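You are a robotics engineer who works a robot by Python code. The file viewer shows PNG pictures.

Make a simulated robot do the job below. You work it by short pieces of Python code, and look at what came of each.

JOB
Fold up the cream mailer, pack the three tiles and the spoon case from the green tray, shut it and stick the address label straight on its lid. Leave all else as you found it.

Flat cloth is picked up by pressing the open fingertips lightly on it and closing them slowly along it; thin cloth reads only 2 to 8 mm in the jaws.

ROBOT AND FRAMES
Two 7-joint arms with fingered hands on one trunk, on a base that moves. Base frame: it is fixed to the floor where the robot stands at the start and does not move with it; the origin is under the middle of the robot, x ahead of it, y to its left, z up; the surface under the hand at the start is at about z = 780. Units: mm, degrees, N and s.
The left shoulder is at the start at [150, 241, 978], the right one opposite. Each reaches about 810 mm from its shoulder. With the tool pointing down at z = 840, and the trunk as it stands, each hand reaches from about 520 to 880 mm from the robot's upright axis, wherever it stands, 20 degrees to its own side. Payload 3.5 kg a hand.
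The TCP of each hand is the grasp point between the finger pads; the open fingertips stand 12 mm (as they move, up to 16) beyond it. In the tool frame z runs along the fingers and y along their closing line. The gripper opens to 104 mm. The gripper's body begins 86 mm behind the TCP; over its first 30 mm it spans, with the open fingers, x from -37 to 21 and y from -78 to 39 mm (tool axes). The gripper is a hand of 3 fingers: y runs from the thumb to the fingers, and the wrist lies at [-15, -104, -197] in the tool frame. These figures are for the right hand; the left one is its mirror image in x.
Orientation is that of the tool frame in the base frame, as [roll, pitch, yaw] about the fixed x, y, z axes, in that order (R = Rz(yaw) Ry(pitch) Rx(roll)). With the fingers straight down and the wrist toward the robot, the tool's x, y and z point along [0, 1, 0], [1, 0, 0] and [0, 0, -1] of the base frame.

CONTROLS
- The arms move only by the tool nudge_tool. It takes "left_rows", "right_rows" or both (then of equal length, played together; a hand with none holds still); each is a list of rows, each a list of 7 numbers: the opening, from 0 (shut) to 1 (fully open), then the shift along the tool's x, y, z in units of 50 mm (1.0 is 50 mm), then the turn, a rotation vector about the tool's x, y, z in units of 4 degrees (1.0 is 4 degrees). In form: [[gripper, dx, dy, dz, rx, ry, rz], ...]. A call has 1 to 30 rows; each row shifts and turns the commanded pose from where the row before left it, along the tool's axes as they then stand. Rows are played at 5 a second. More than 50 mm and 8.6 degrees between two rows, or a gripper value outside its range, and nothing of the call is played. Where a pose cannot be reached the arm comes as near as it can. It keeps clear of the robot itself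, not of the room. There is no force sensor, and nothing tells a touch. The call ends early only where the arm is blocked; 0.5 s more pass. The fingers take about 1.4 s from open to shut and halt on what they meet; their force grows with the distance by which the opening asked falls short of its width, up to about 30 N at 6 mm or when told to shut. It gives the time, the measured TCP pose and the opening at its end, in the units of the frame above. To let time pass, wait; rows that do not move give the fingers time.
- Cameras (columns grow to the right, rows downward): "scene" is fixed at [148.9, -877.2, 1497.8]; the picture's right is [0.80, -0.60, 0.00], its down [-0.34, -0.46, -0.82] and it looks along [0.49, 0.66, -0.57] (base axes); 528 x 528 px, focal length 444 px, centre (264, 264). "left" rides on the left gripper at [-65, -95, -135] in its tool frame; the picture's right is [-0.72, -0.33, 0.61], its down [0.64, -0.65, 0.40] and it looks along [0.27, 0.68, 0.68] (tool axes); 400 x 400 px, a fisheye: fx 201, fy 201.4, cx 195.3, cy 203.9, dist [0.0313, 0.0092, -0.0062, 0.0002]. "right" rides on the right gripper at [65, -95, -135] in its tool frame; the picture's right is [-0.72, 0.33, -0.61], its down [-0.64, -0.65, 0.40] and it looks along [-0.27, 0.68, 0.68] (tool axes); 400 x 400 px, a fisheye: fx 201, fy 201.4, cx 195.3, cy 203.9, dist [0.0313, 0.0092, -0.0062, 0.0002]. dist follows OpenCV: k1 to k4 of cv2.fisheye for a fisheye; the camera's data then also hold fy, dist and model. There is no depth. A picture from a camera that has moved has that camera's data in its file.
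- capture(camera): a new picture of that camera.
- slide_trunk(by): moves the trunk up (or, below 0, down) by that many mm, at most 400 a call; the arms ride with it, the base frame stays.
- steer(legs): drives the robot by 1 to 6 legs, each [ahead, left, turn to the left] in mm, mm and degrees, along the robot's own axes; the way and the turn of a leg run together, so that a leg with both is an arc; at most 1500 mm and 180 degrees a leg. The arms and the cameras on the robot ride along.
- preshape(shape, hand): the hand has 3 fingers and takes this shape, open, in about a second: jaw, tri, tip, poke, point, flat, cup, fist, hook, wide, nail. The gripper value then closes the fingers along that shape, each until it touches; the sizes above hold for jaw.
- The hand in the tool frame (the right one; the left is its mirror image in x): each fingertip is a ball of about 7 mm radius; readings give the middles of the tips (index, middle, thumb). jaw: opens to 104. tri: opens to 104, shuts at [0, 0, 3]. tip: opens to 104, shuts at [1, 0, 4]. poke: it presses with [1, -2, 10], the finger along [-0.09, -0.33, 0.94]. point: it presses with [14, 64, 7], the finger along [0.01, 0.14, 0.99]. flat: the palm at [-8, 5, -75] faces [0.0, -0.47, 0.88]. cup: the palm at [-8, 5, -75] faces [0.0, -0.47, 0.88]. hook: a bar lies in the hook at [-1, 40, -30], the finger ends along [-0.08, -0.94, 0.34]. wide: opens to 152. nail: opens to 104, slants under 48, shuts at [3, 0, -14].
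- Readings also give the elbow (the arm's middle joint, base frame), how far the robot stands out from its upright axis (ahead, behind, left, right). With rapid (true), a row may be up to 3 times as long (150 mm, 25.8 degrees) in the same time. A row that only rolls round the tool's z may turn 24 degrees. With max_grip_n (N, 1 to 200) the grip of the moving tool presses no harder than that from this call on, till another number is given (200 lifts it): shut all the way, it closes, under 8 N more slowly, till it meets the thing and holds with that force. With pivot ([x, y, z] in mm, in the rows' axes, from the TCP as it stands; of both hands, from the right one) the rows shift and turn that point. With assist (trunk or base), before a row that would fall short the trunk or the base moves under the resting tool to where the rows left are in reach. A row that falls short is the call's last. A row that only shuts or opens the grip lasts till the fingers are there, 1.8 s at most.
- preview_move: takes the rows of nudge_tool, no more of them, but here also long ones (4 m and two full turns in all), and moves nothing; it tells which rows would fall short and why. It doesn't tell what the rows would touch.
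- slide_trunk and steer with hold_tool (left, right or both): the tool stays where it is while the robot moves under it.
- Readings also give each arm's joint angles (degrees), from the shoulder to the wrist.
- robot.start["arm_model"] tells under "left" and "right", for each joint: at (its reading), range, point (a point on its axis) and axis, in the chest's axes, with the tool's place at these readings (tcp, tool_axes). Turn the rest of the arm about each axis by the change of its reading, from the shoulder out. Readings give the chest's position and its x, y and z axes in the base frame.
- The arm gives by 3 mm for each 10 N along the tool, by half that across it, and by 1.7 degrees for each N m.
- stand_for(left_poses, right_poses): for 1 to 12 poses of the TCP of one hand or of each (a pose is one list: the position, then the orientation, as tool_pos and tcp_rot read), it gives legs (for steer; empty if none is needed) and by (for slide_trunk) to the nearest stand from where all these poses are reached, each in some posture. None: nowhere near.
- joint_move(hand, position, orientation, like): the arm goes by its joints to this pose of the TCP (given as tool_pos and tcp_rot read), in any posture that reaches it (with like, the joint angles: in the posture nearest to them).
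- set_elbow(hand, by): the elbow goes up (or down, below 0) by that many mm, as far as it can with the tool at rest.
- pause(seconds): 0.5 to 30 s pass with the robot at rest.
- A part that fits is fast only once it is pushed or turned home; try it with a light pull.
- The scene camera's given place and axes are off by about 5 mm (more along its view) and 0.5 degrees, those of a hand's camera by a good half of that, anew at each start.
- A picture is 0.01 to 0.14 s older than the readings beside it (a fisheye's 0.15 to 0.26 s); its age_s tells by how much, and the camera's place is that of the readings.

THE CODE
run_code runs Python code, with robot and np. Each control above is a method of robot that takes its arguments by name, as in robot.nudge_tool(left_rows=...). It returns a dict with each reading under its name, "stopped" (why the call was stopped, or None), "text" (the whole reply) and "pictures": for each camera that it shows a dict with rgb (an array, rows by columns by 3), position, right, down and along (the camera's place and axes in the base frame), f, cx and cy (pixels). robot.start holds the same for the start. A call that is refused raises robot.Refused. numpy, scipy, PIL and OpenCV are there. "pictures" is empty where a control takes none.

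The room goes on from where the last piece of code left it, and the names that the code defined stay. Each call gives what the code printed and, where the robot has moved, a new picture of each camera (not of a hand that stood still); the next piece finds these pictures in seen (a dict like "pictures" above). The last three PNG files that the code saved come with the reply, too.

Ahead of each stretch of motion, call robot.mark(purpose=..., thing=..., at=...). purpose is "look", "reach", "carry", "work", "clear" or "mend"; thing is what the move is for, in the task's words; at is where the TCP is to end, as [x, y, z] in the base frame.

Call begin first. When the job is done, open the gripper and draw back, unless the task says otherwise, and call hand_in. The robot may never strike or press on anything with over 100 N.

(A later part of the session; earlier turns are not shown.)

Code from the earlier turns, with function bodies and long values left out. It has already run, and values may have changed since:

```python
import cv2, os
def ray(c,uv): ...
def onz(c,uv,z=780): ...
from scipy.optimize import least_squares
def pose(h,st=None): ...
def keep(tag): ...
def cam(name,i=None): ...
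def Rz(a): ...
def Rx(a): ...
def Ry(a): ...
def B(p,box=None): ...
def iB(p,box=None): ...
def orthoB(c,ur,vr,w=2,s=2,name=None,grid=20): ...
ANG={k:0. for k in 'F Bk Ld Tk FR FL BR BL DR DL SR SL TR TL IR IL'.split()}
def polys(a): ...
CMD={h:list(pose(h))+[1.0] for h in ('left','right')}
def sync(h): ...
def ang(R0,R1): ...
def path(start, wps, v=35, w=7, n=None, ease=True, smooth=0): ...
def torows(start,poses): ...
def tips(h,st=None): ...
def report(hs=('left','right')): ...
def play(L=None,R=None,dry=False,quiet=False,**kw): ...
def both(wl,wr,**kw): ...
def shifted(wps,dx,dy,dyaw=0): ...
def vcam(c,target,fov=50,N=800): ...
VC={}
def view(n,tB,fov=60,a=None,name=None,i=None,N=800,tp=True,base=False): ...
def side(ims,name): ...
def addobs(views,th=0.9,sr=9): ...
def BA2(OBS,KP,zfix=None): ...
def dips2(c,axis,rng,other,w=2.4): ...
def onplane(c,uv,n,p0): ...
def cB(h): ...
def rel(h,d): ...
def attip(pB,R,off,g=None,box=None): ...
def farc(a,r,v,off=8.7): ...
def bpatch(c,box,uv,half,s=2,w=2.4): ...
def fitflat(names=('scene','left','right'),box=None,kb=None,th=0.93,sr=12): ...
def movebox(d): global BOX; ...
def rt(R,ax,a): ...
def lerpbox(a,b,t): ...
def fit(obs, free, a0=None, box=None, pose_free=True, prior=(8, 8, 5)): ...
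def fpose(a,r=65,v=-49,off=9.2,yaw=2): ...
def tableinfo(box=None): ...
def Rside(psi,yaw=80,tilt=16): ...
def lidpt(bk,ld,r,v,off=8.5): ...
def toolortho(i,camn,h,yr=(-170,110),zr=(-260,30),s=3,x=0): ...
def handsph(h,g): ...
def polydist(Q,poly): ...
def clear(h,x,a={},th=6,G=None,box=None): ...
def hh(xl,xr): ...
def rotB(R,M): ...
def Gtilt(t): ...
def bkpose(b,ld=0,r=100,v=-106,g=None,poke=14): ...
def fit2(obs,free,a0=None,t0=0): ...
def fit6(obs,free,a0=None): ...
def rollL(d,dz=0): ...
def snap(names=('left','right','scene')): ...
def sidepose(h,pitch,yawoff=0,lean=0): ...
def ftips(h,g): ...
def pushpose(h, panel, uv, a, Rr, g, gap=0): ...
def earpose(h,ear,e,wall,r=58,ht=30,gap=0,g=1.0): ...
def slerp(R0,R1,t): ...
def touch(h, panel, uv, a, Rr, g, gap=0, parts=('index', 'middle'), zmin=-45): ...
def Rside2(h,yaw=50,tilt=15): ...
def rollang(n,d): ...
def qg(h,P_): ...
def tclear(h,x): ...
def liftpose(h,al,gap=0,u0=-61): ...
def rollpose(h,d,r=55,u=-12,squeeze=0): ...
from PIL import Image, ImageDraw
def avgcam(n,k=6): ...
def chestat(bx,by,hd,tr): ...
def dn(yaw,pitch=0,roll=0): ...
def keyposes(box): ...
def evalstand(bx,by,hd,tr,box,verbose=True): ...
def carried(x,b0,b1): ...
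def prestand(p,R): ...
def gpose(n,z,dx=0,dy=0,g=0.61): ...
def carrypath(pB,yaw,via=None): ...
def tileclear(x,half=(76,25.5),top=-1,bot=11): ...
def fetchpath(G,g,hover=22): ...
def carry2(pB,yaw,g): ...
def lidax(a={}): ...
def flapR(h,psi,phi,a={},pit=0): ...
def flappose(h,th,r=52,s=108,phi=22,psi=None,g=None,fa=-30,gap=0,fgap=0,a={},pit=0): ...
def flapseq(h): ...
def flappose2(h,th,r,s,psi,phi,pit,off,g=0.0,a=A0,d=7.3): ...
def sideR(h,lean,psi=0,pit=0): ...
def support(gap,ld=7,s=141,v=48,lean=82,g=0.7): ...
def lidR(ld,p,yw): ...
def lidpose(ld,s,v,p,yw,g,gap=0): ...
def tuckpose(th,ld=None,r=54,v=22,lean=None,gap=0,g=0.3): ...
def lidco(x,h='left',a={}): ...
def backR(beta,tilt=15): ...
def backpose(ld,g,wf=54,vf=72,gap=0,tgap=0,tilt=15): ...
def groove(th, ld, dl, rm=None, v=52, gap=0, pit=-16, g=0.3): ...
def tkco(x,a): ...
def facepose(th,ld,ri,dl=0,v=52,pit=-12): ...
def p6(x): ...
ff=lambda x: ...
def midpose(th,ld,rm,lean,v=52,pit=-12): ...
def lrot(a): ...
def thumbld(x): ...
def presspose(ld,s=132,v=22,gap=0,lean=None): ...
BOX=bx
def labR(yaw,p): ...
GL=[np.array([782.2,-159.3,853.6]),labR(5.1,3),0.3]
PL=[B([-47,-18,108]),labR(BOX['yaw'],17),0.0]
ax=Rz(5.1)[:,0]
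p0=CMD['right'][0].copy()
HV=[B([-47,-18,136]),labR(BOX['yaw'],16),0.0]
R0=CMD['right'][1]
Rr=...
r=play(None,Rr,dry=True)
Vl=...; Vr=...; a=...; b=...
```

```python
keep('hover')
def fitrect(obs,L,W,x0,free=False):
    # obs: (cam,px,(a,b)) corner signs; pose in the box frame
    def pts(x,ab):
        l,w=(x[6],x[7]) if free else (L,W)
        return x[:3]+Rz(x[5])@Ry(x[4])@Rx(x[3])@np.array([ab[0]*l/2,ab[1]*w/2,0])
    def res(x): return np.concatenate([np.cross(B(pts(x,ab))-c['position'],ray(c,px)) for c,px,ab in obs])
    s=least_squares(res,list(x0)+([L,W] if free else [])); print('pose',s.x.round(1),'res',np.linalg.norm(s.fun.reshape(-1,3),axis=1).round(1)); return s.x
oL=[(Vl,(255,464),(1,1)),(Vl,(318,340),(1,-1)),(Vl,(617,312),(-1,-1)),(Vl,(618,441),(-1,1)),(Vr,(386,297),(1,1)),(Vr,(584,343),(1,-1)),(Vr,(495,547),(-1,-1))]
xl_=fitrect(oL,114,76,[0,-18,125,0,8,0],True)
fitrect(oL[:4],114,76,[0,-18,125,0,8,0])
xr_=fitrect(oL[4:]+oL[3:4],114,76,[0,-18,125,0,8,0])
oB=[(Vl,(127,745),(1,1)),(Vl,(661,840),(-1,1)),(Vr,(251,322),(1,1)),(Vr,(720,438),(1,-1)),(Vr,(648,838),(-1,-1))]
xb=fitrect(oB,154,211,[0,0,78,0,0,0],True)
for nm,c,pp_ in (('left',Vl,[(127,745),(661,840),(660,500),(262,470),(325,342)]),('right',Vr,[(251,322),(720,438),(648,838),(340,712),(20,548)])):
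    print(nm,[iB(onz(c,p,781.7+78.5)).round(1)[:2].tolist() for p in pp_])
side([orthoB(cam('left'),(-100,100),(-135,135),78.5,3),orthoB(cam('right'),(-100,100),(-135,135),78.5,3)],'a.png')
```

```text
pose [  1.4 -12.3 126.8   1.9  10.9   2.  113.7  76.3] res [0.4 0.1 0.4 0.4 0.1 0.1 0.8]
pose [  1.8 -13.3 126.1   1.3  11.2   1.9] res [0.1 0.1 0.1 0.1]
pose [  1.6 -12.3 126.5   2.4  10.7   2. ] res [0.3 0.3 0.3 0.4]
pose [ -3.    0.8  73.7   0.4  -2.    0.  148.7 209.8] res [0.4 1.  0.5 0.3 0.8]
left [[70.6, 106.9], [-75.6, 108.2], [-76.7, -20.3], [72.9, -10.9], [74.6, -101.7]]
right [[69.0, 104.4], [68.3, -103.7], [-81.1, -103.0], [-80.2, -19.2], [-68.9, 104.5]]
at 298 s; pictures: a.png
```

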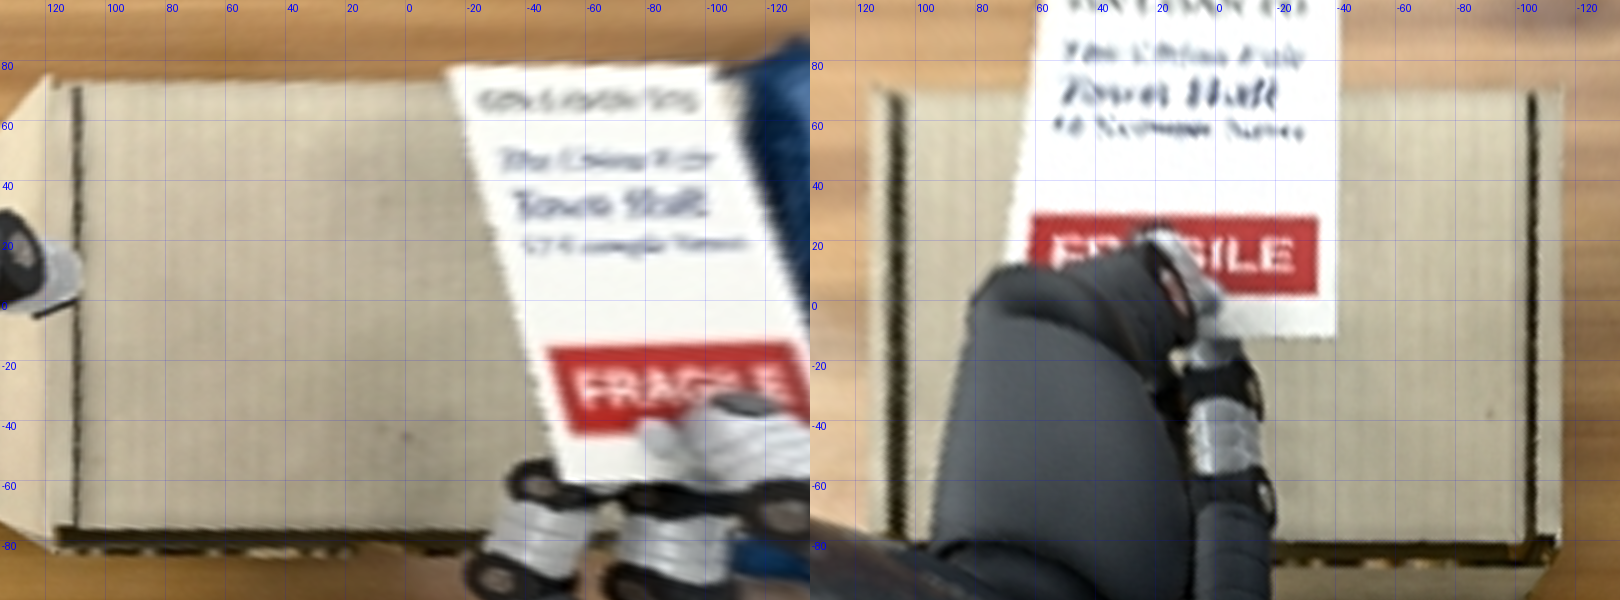

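```python
ZL=75.5; TC=np.array([-3,-17.2])
ph,Rh=pose('right'); ERR=ph-CMD['right'][0]
RLw=Rz(BOX['yaw'])@Rz(2.0)@Ry(10.9)@Rx(1.9); CLw=B([1.5,-12.5,126.6])
Rrel=CMD['right'][1].T@RLw; crel=CMD['right'][1].T@(CLw-ph); print(crel.round(1))
def labpose(pitch,h,g=0.0,dy=(0,0,0)):
    RL=Rz(BOX['yaw']-0.1+dy[2])@Ry(pitch); far=B([TC[0]+57+dy[0],TC[1]+dy[1],ZL+h]); c=far-RL[:,0]*57; R=RL@Rrel.T
    return [c-R@crel-ERR,R,g]
Am={'Ld':89.3}
for p in (12,14,16,18):
    x=labpose(p,0); print(p,iB(x[0]).round(1),clear('right',x,Am,th=12),'| open',clear('right',[x[0],x[1],0.12],Am,th=8))
def leftpress(u,v,w,beta=28,g=0.15):
    y=np.array([np.cos(np.radians(beta)),0,-np.sin(np.radians(beta))]); z=np.array([-np.sin(np.radians(beta)),0,-np.cos(np.radians(beta))])
    R=Rz(BOX['yaw'])@np.column_stack([np.cross(y,z),y,z]); return list(attip([u,v,w+7],R,ftips('left',g).mean(0),g))
LH=leftpress(46,-17,ZL+28); RH=labpose(16,6)
Ll=path(CMD['left'],[(B([42,70,140]),slerp(CMD['left'][1],LH[1],0.6),0.3),LH],v=26,w=7.5,smooth=1)
Rr=path(CMD['right'],[RH],n=5)
for l in Ll: print(iB(l[0]).round(0),round(l[2],2),clear('left',l,Am,th=12),hh(l,RH))
play(Ll+[leftpress(46,-17,ZL),leftpress(0,-17,ZL)],Rr+[RH]*(len(Ll)-5)+[labpose(16,0),[labpose(16,0)[0]-RH[1][:,2]*45,RH[1],0.12]],dry=True)
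```

```text
[-3.6 -4.9 47.1]
12 [-50.2 -20.9  97.7] F:index[z-24]-6 F:middle[z-24]-8 Ld:index[z-24]-4 Ld:middle[z-19]-7 Tk:index[z-24]-3 Tk:middle[z-19]-5 | open F:index[z-24]-8 F:middle[z-24]-8 Ld:index[z-18]-7 Ld:middle[z-14]-8 Tk:index[z-18]-6 Tk:middle[z-19]-8
14 [-49.4 -20.9 101.3] F:index[z-29]-3 F:middle[z-24]-6 Ld:index[z-24]0 Ld:middle[z-19]-3 Tk:index[z-24]2 Tk:middle[z-24]-2 | open F:index[z-24]-5 F:middle[z-24]-8 Ld:index[z-18]-3 Ld:middle[z-19]-7 Tk:index[z-18]-1 Tk:middle[z-19]-5
16 [-48.5 -20.9 104.8] F:index[z-29]2 F:middle[z-29]-2 Ld:index[z-24]4 Ld:middle[z-24]1 Tk:index[z-24]6 Tk:middle[z-24]2 | open F:index[z-24]-1 F:middle[z-24]-5 Ld:index[z-18]1 Ld:middle[z-19]-3 Tk:index[z-24]3 Tk:middle[z-19]-1
18 [-47.4 -20.9 108.3] F:index[z-29]7 F:middle[z-29]2 Ld:index[z-24]9 Ld:middle[z-24]5 Tk:index[z-24]10 Tk:middle[z-24]6 | open F:index[z-29]4 F:middle[z-24]-1 Ld:index[z-18]6 Ld:middle[z-19]2 Tk:index[z-24]7 Tk:middle[z-24]3
[ 37. 162. 148.] 0.75  thumb-middle 158
[ 38. 145. 146.] 0.66  thumb-middle 145
[ 39. 125. 145.] 0.56  thumb-middle 131
[ 40. 105. 143.] 0.47  thumb-middle 118
[ 41.  85. 141.] 0.37  thumb-middle 105
[ 41.  64. 138.] 0.29  thumb-middle 91
[ 40.  41. 134.] 0.25  thumb-thumb 75
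[ 38.  17. 129.] 0.21  thumb-thumb 60
[ 36.  -4. 124.] 0.17  thumb-thumb 52
[ 35. -20. 121.] 0.15  thumb-thumb 49
preview 12 rows: every row is in reach
left fingertips at the last pose, as now bent (base frame): [[465.0, -70.0, 847.0], [461.0, -53.0, 847.0], [378.0, -78.0, 894.0]]
right fingertips at the last pose, as now bent (base frame): [[347.0, -88.0, 897.0], [344.0, -70.0, 897.0], [349.0, -81.0, 906.0]]
at 298 s; pictures: scene
```

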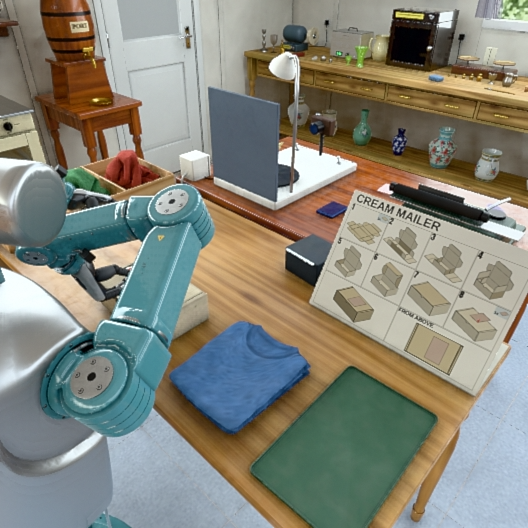

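```python
report()
print(TC,ZL)
```

```text
left B [ 38.1 174.8 148.4] err [ 1.3  0.9 -0.6] rot [-0.  0.  0.] w 85.0 q [89, 68, -61, 109, 100, -51, 62]
   tips tool [[-5.1, 48.1, 4.1], [11.1, 48.4, 3.5], [0.0, -50.4, 2.7]] B [[85.0, 182.2, 138.5], [79.5, 191.1, 126.1], [-8.5, 158.6, 158.9]]
right B [-45.1 -16.1 134.9] err [ 1.6  2.2 -1.1] rot [ 0.2 -0.2  0. ] w 0.1 q [129, -10, -94, 112, 81, -102, -45]
   tips tool [[5.6, 3.6, 3.4], [-11.3, 4.0, 1.5], [0.3, -5.1, 1.8]] B [[-42.8, -21.7, 130.5], [-44.7, -4.8, 130.7], [-42.0, -16.4, 139.3]]
[ -3.  -17.2] 75.5
at 298 s; pictures: none, as the robot has not moved
```

```python
print('ERR',ERR,'crel',crel,'Rrel',Rrel.round(3))
print(ANG)
for pit in (18,19,20,22):
    x=labpose(pit,0)
    print(pit,iB(x[0]).round(1), clear('right',x,ANG,30) if True else '')
snap()
side([view('left',[0,-10,100],90,None,N=700),view('right',[0,-10,100],100,None,N=700)],'a.png')
view('scene',[0,0,80],30,None,'b.png')
```

```text
ERR [ 1.57387524  2.19897294 -1.1       ] crel [-3.59038222 -4.8621877  47.06849241] Rrel [[-0.034 -0.999  0.027]
 [-0.089 -0.023 -0.996]
 [ 0.995 -0.036 -0.088]]
{'F': 85.28212948682378, 'Bk': 91.00293430124046, 'Ld': 88.69241142060787, 'Tk': 88, 'FR': 90, 'FL': 92, 'BR': 90, 'BL': 92, 'DR': 90, 'DL': 90, 'SR': 90, 'SL': 90, 'TR': 90, 'TL': 90, 'IR': 90, 'IL': 90}
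18 [-47.4 -20.9 108.3] F:index[z-29]7 F:middle[z-29]2 Ld:index[z-24]7 Ld:middle[z-24]3 Ld:thumb[z3]28 Tk:index[z-24]9 Tk:middle[z-24]5
19 [-46.8 -20.9 110. ] F:index[z-29]9 F:middle[z-29]4 Ld:index[z-24]9 Ld:middle[z-24]6 Ld:thumb[z3]30 Tk:index[z-24]11 Tk:middle[z-24]7
20 [-46.2 -20.9 111.7] F:index[z-29]11 F:middle[z-29]6 Ld:index[z-24]12 Ld:middle[z-24]8 Tk:index[z-24]13 Tk:middle[z-24]9
22 [-45.  -20.9 115.1] F:index[z-29]16 F:middle[z-29]11 Ld:index[z-24]16 Ld:middle[z-24]12 Tk:index[z-24]18 Tk:middle[z-29]14
at 298 s; pictures: a.png, b.png
```

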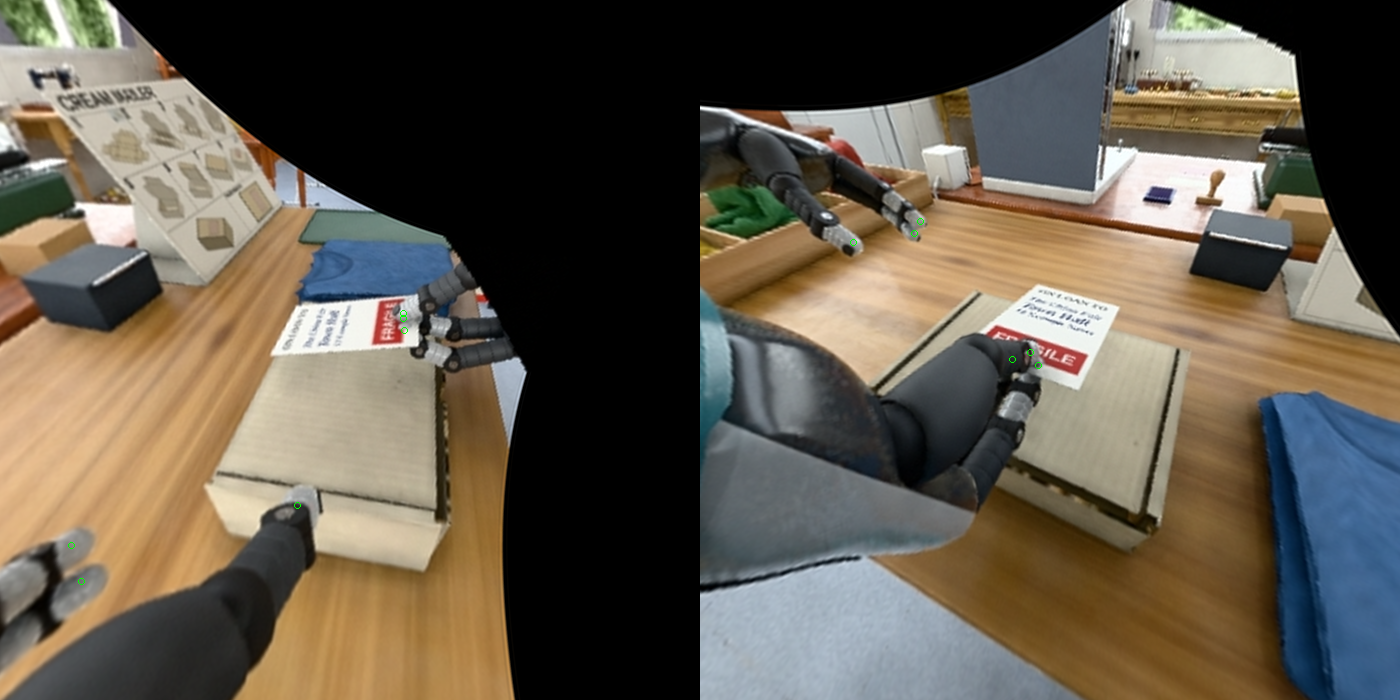

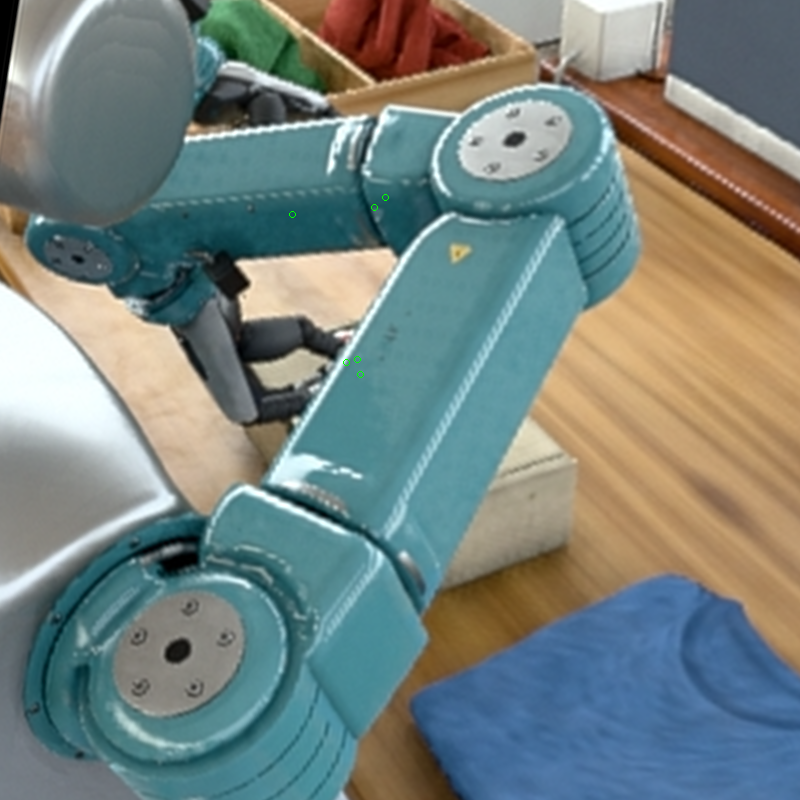

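```python
PIT=19.5
RH=labpose(PIT,5); LH=leftpress(46,-17,ZL+28)
Lp=qg('left',path(CMD['left'],[(B([42,70,140]),slerp(CMD['left'][1],LH[1],0.6),0.3),LH],v=26,w=7.5,smooth=1))
Rp=path(CMD['right'],[RH],n=len(Lp))
print(len(Lp),[hh(a,b) for a,b in zip(Lp,Rp)])
print([clear('left',a,ANG,15) for a in Lp])
r=play(Lp,Rp,dry=True)
if 'fall short' not in r['text'] or True:
    print(r['text'])
```

```text
10 ['thumb-middle 148', 'thumb-middle 136', 'thumb-middle 123', 'thumb-middle 110', 'thumb-middle 98', 'thumb-middle 85', 'thumb-middle 71', 'thumb-thumb 56', 'thumb-thumb 48', 'thumb-thumb 45']
['', '', '', '', '', '', '', '', '', '']
preview 10 rows: every row is in reach
left fingertips at the last pose, as now bent (base frame): [[510.0, -62.0, 875.0], [507.0, -45.0, 875.0], [424.0, -70.0, 922.0]]
right fingertips at the last pose, as now bent (base frame): [[391.0, -82.0, 892.0], [387.0, -65.0, 892.0], [393.0, -76.0, 900.0]]
every row is in reach
left fingertips at the last pose, as now bent (base frame): [[510.0, -62.0, 875.0], [507.0, -45.0, 875.0], [424.0, -70.0, 922.0]]
right fingertips at the last pose, as now bent (base frame): [[391.0, -82.0, 892.0], [387.0, -65.0, 892.0], [393.0, -76.0, 900.0]]
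at 298 s; pictures: scene
```

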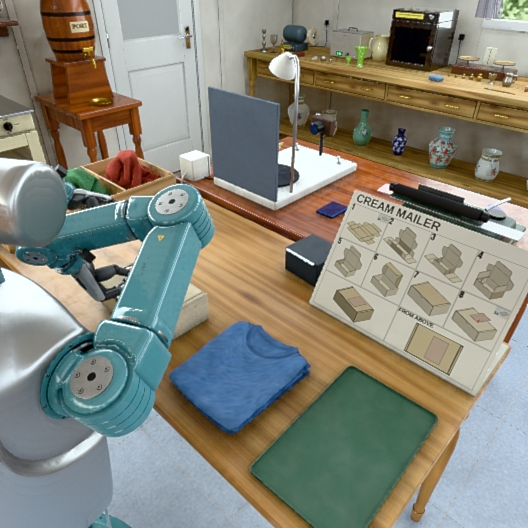

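```python
avgcam('scene',8)
im=seen['scene']['rgb']
src=np.float32([[356,190],[528,247],[474,393],[310,303]])
# rectify the card by its corners
M=cv2.getPerspectiveTransform(np.float32([[356,190],[545,252],[474,393],[310,303]]),np.float32([[0,0],[1200,0],[1200,850],[0,850]]))
Image.fromarray(cv2.warpPerspective(im,M,(1200,850),flags=cv2.INTER_CUBIC)).save('a.png')
```

```text
at 298 s; pictures: a.png
```

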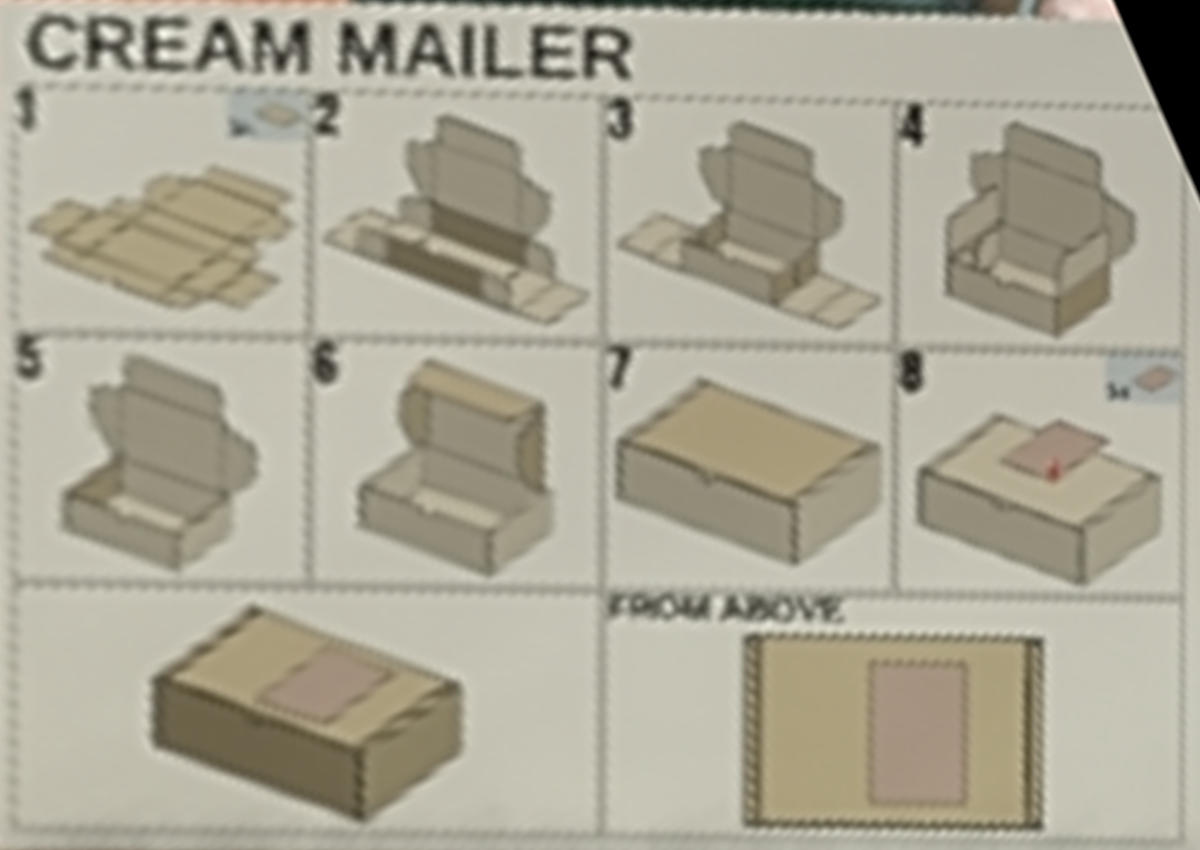

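```python
robot.mark(purpose='carry',thing='address label onto the lid',at=RH[0].round(0).tolist())
r=play(Lp,Rp)
avgcam('left',4); avgcam('right',4)
side([view('left',[0,-15,90],70,None,N=800),view('right',[0,-15,90],75,None,N=800)],'a.png')
```

```text
["left joints allow a turn about the tool's z of: [110.0, -70.0]", "right joints allow a turn about the tool's z of: [70.0, -50.0]"]
left B [ 35.9 -18.  119.4] err [ 1.   1.7 -1.4] rot [ 0.  -0.1  0.2] w 17.3 q [113, 13, -80, 86, 87, -97, 59]
   tips tool [[-5.8, 14.0, 3.1], [11.5, 15.2, 2.5], [0.2, -12.3, 1.6]] B [[46.9, -23.7, 110.1], [48.1, -6.4, 110.1], [24.3, -17.8, 123.7]]
right B [-43.5 -20.3 115.4] err [ 2.9  1.1 -0.5] rot [0.1 0.1 0.1] w 0.2 q [125, -8, -93, 109, 84, -100, -49]
   tips tool [[5.6, 3.6, 3.4], [-10.5, 4.3, 2.1], [0.7, -5.6, 2.7]] B [[-42.0, -26.1, 110.9], [-43.1, -10.0, 110.3], [-38.7, -21.0, 119.4]]
at 301 s; pictures: scene, right, left, a.png
```

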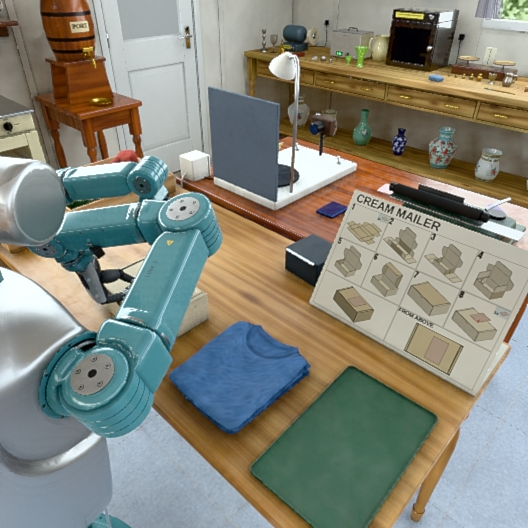

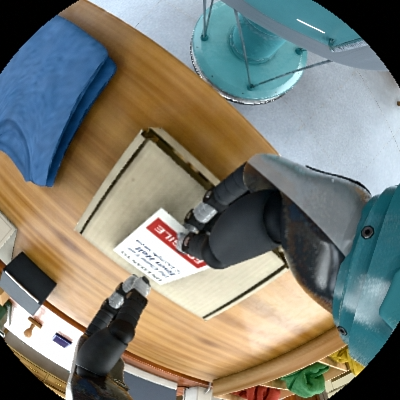

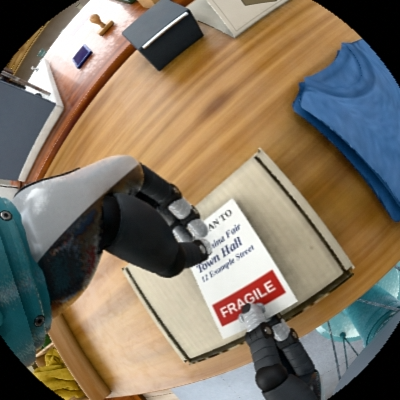

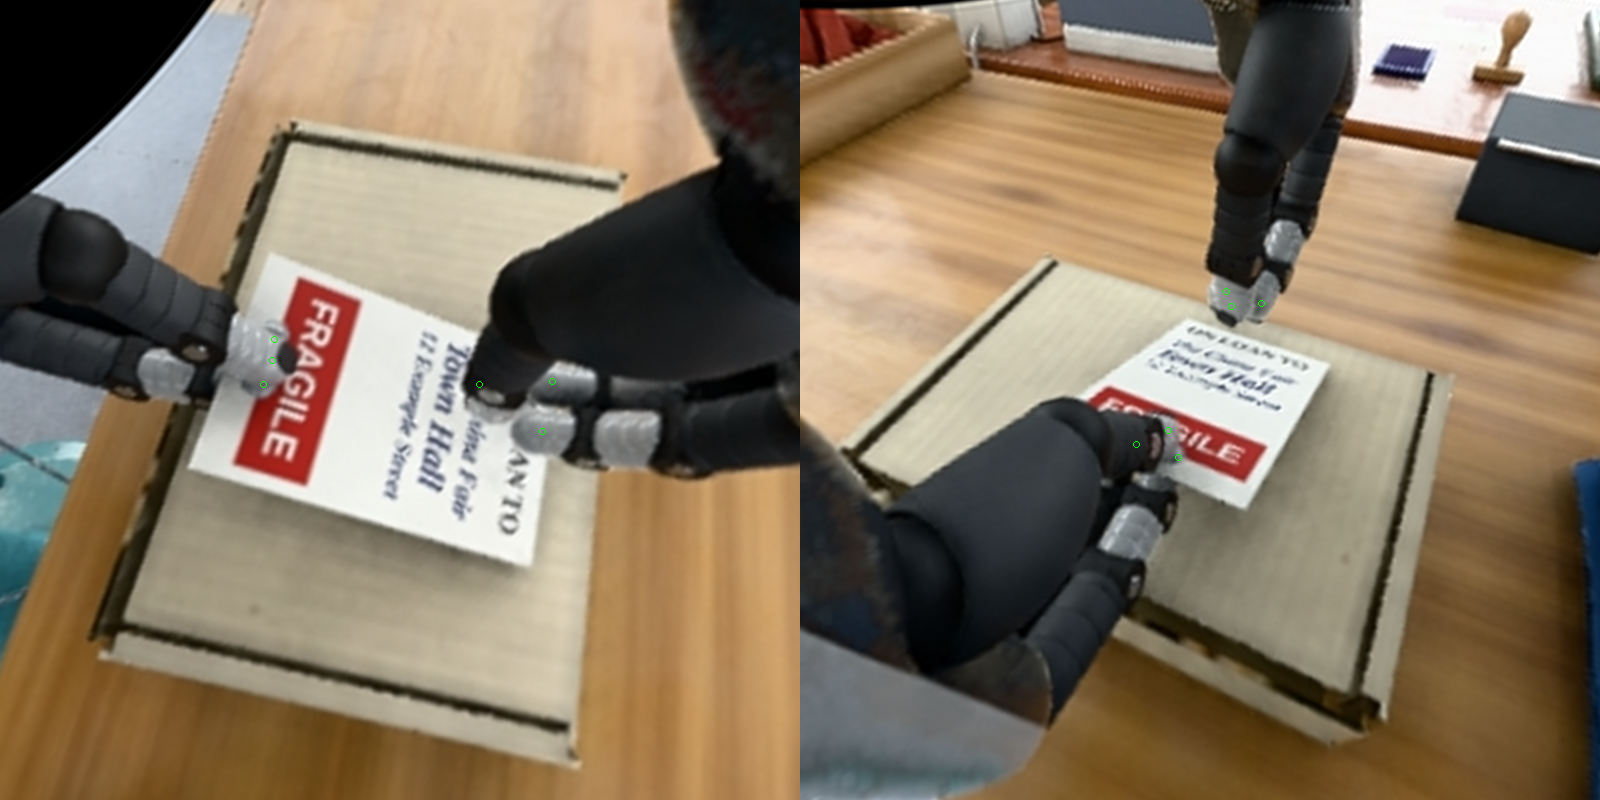

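```python
vl,vr=VC['left'],VC['right']
obs=[(vl,(271,253),(-1,-1)),(vl,(189,467),(-1,1)),(vl,(530,567),(1,1)),(vr,(376,319),(1,1)),(vr,(530,362),(1,-1)),(vr,(447,507),(-1,-1))]
x=fitrect(obs,114,76,[0,-17,99,0,19,0])
Rl=Rz(x[5])@Ry(x[4])@Rx(x[3])
for ab in ((1,1),(1,-1),(-1,1),(-1,-1)): print(ab,(x[:3]+Rl@[57*ab[0],38*ab[1],0]).round(1))
for nm,px in (('FR',(289,140)),('BR',(617,190)),('BL',(568,722)),('FL',(123,621))): print(nm,iB(onz(vl,px,B([0,0,ZL])[2])).round(1))
side([orthoB(cam('left'),(-100,100),(-130,130),ZL,3),orthoB(cam('right'),(-100,100),(-130,130),ZL,3)],'a.png')
```

```text
pose [-6.500e+00 -3.680e+01  1.052e+02 -7.740e+01  7.900e+00 -1.000e-01] res [44.5 22.7 33.3 53.8 41.7 17.7]
(1, 1) [ 44.8 -28.7  60.6]
(1, -1) [ 55.  -45.3 134.1]
(-1, 1) [-68.1 -28.4  76.3]
(-1, -1) [-57.9 -45.  149.8]
FR [-76.3 104.4  75.5]
BR [ 73.1 106.2  75.5]
BL [  72.7 -105.2   75.5]
FL [ -75.5 -105.4   75.5]
at 301 s; pictures: a.png
```

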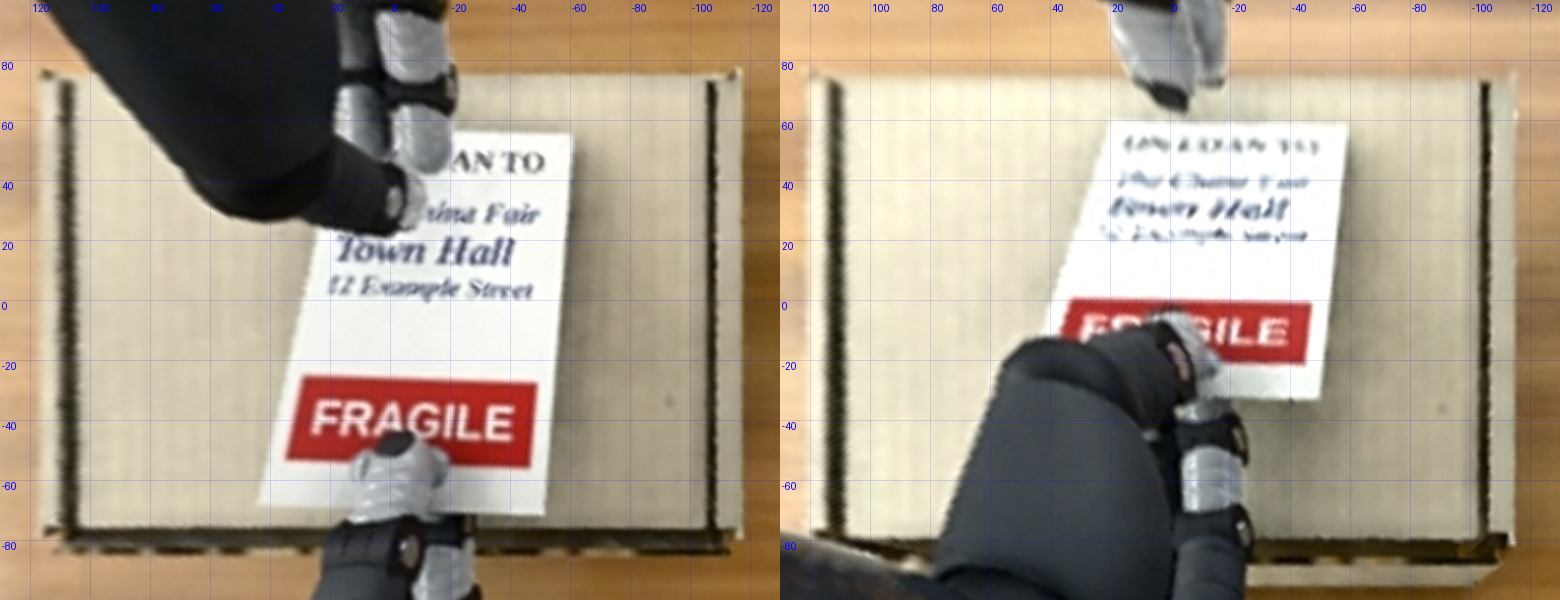

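```python
np.set_printoptions(suppress=True)
obs=[(vl,(271,253),(-1,1)),(vl,(189,467),(-1,-1)),(vl,(530,567),(1,-1)),(vr,(376,319),(1,1)),(vr,(530,362),(1,-1)),(vr,(447,507),(-1,-1))]
for o in (obs,obs[:3]):
    x=fitrect(o,114,76,[0,-17,99,0,19,0])
    Rl=Rz(x[5])@Ry(x[4])@Rx(x[3])
    for ab in ((1,1),(1,-1),(-1,1),(-1,-1)): print(ab,(x[:3]+Rl@[57*ab[0],38*ab[1],0]).round(1))
x=fitrect(obs,114,76,[0,-17,99,0,19,0],free=True)
for nm,px in (('BL',(1057-800,263)),('BR',(1425-800,373)),('FR',(1357-800,695))): print(nm,iB(onz(vr,px,B([0,0,ZL])[2])).round(1))
print(iB(vl['position']),iB(vr['position']))
side([view('left',[0,-17,95],42,None,N=800,tp=False),view('right',[0,-17,95],38,None,N=800,tp=False)],'a.png')
```

```text
pose [  0.5 -19.2  97.6  -1.3  18.9  -0.7] res [1.6 1.1 3.5 4.8 1.2 1.3]
(1, 1) [54.6 18.1 78.3]
(1, -1) [ 54.3 -57.9  80. ]
(-1, 1) [-53.2  19.4 115.3]
(-1, -1) [-53.5 -56.6 117. ]
pose [  1.3 -21.4  98.3   1.4  16.6  -2.3] res [0.1 0.1 0. ]
(1, 1) [57.7 14.4 82.9]
(1, -1) [ 54.1 -61.5  81.1]
(-1, 1) [-51.4  18.8 115.5]
(-1, -1) [-55.1 -57.1 113.7]
pose [ -0.2 -17.9  96.7  -4.1  17.   -1.4 111.7  81.3] res [1.6 0.6 2.1 1.6 1.1 2.1]
BL [ 71.4 110.1  75.5]
BR [  71.2 -102.4   75.5]
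FR [ -78.6 -105.3   75.5]
[ 14.1740289  -83.98759081 279.62239577] [-129.20437427  -73.80465577  261.52204057]
at 301 s; pictures: a.png
```

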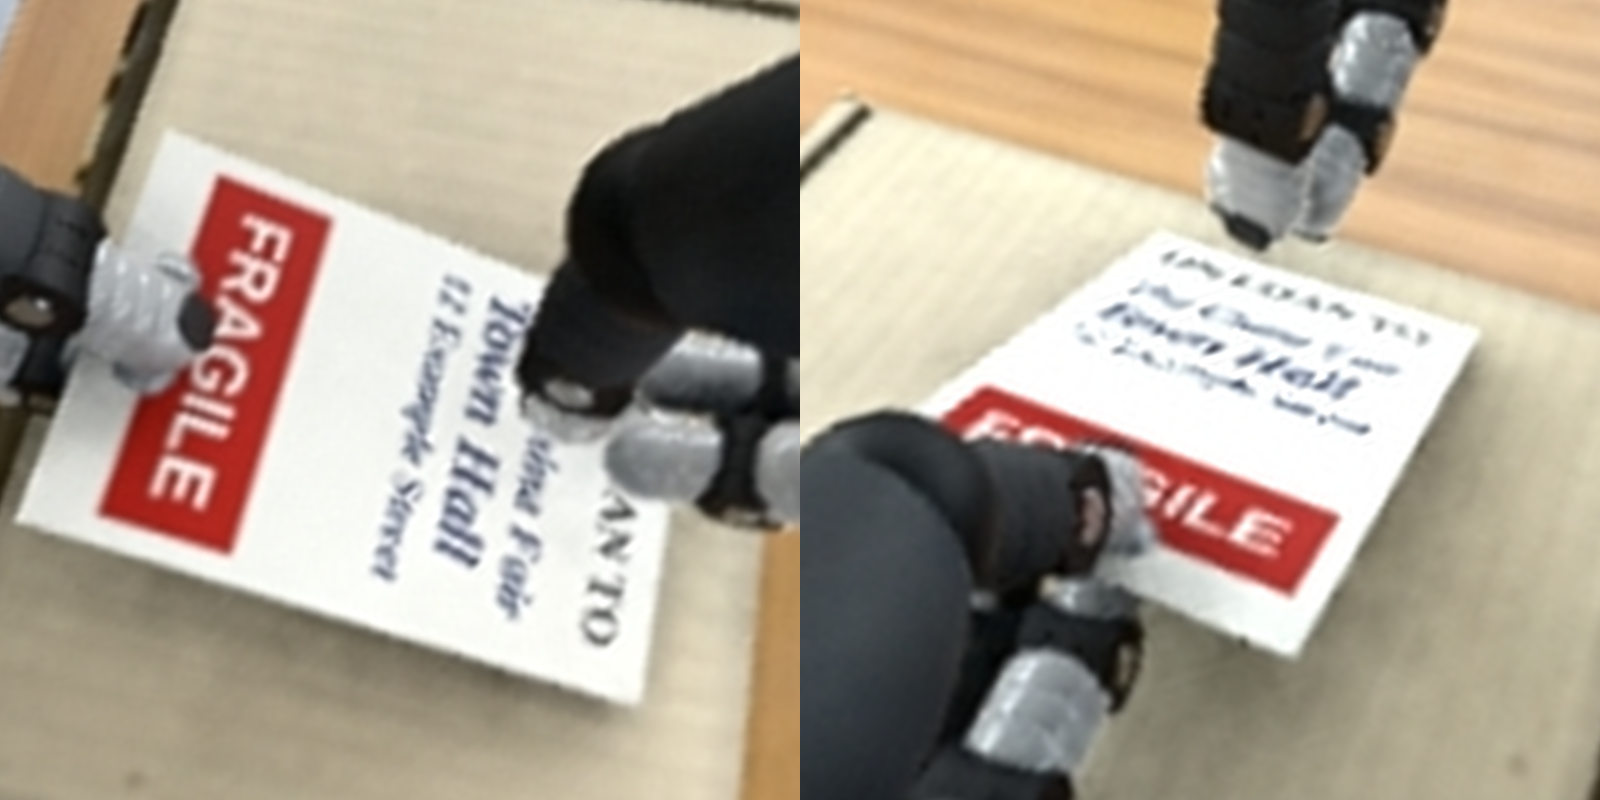

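```python
DY=(-0.4,4.8,1.9)
R1=labpose(PIT,3.5,dy=DY); R2=labpose(PIT,0.3,dy=DY)
L2=leftpress(46,-19,ZL+3.3+4.5)
Rp=[[0.5*(CMD['right'][0]+R1[0]),slerp(CMD['right'][1],R1[1],0.5),0.0],R1,[0.5*(R1[0]+R2[0]),R2[1],0.0],R2]
Lp=path(CMD['left'],[L2],n=4); Lp=qg('left',Lp)
print([hh(a,b) for a,b in zip(Lp,Rp)],clear('right',R2,ANG,8))
robot.mark(purpose='carry',thing='address label onto the lid',at=R2[0].round(0).tolist())
r=play(Lp,Rp)
avgcam('left',4); avgcam('right',4)
side([view('left',[0,-17,90],60,None,N=800),view('right',[0,-17,90],55,None,N=800)],'a.png')
side([orthoB(cam('left'),(-100,100),(-130,130),ZL,3),orthoB(cam('right'),(-100,100),(-130,130),ZL,3)],'b.png')
```

```text
['thumb-thumb 44', 'thumb-thumb 43', 'thumb-thumb 42', 'thumb-thumb 42'] F:middle[z-29]6 Ld:middle[z-24]7
["left joints allow a turn about the tool's z of: [110.0, -70.0]", "right joints allow a turn about the tool's z of: [70.0, -50.0]"]
left B [ 35.3 -21.9  99. ] err [ 0.6 -0.3 -1.6] rot [-0.2 -0.1  0.1] w 18.1 q [112, 13, -82, 88, 86, -94, 60]
   tips tool [[-6.0, 16.2, 4.3], [11.7, 16.3, 3.2], [0.0, -15.9, 2.5]] B [[47.6, -27.9, 87.6], [48.1, -10.2, 88.5], [20.0, -21.9, 104.2]]
right B [-44.4 -17.4 109.6] err [ 2.1  2.3 -1.6] rot [ 0.1  0.1 -0.1] w 0.2 q [124, -7, -94, 110, 84, -99, -50]
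   tips tool [[5.6, 3.6, 3.4], [-10.5, 4.3, 2.1], [0.7, -5.6, 2.7]] B [[-42.8, -23.2, 105.1], [-44.3, -7.1, 104.5], [-39.6, -18.0, 113.6]]
at 302 s; pictures: scene, right, left, a.png, b.png
```

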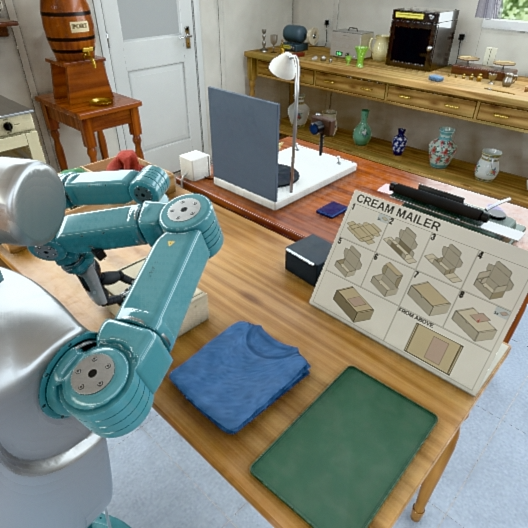

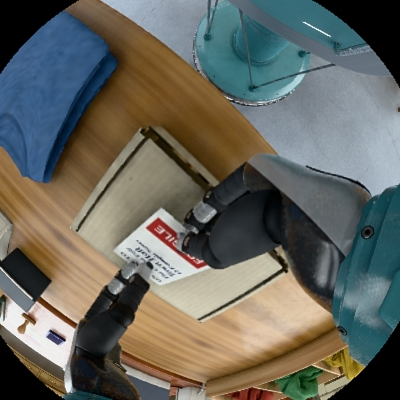

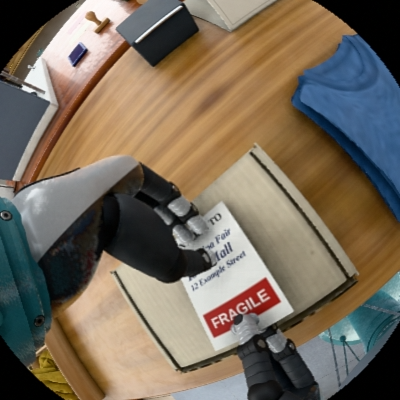

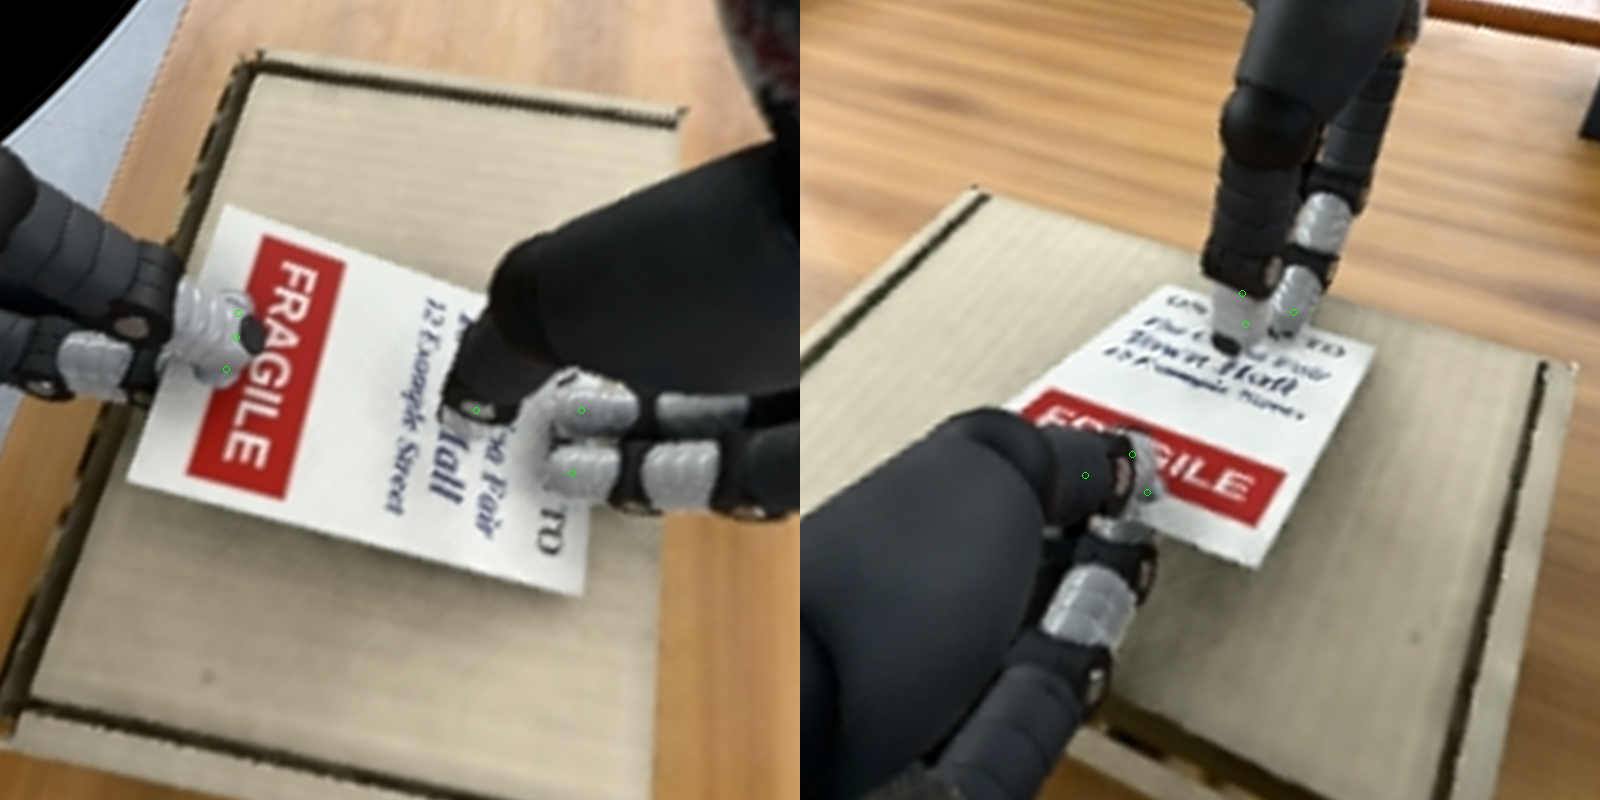

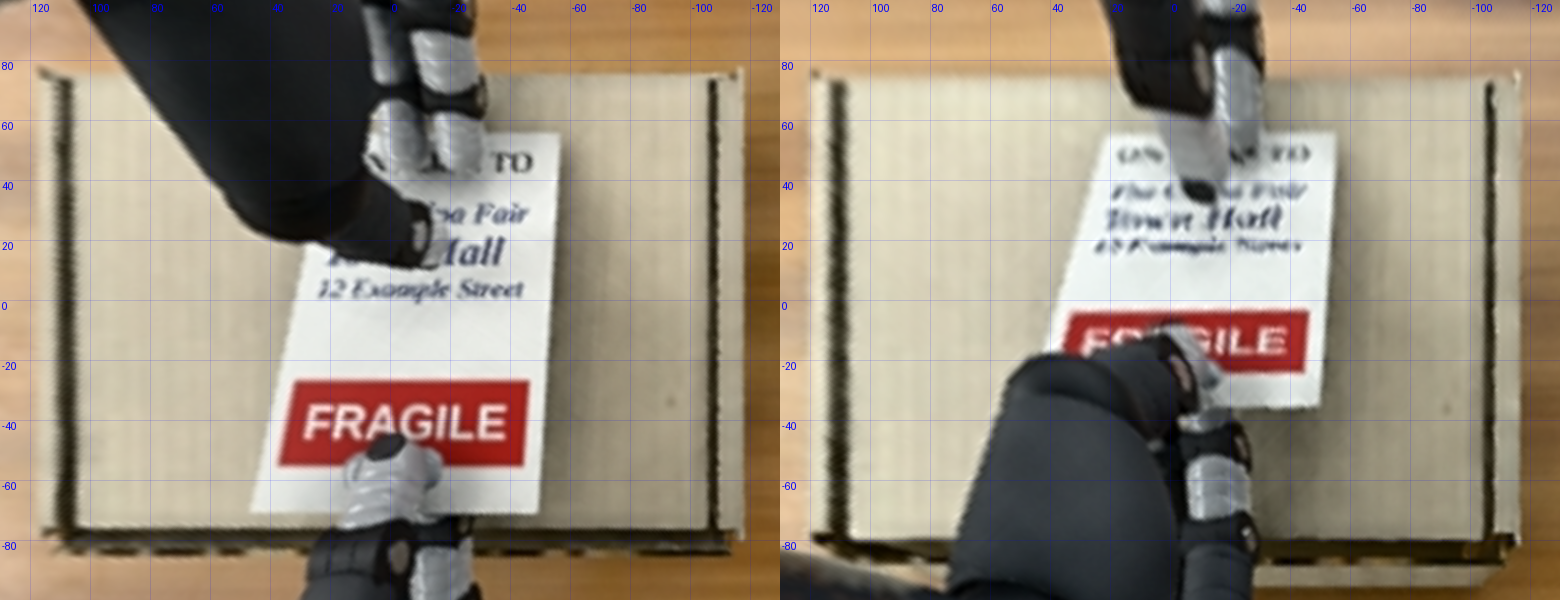

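```python
L3=leftpress(46,-19,ZL+3.3+0.6)
robot.mark(purpose='work',thing='pin the far edge of the address label',at=L3[0].round(0).tolist())
r=play(qg('left',path(CMD['left'],[L3],n=2)),None)
avgcam('left',3); avgcam('right',3)
side([view('left',[40,-17,82],30,None,N=800),view('right',[40,-17,82],25,None,N=800)],'a.png')
```

```text
["left joints allow a turn about the tool's z of: [110.0, -70.0]"]
left B [ 35.6 -22.2  97.6] err [ 1.  -0.5  0.9] rot [-0.4 -0.3  0.3] w 18.1 q [112, 13, -82, 88, 86, -94, 60]
   tips tool [[-5.8, 14.9, 4.1], [11.7, 16.3, 3.2], [0.0, -15.9, 2.5]] B [[46.9, -28.0, 87.1], [48.5, -10.5, 87.1], [20.4, -22.2, 102.8]]
at 303 s; pictures: scene, a.png
```

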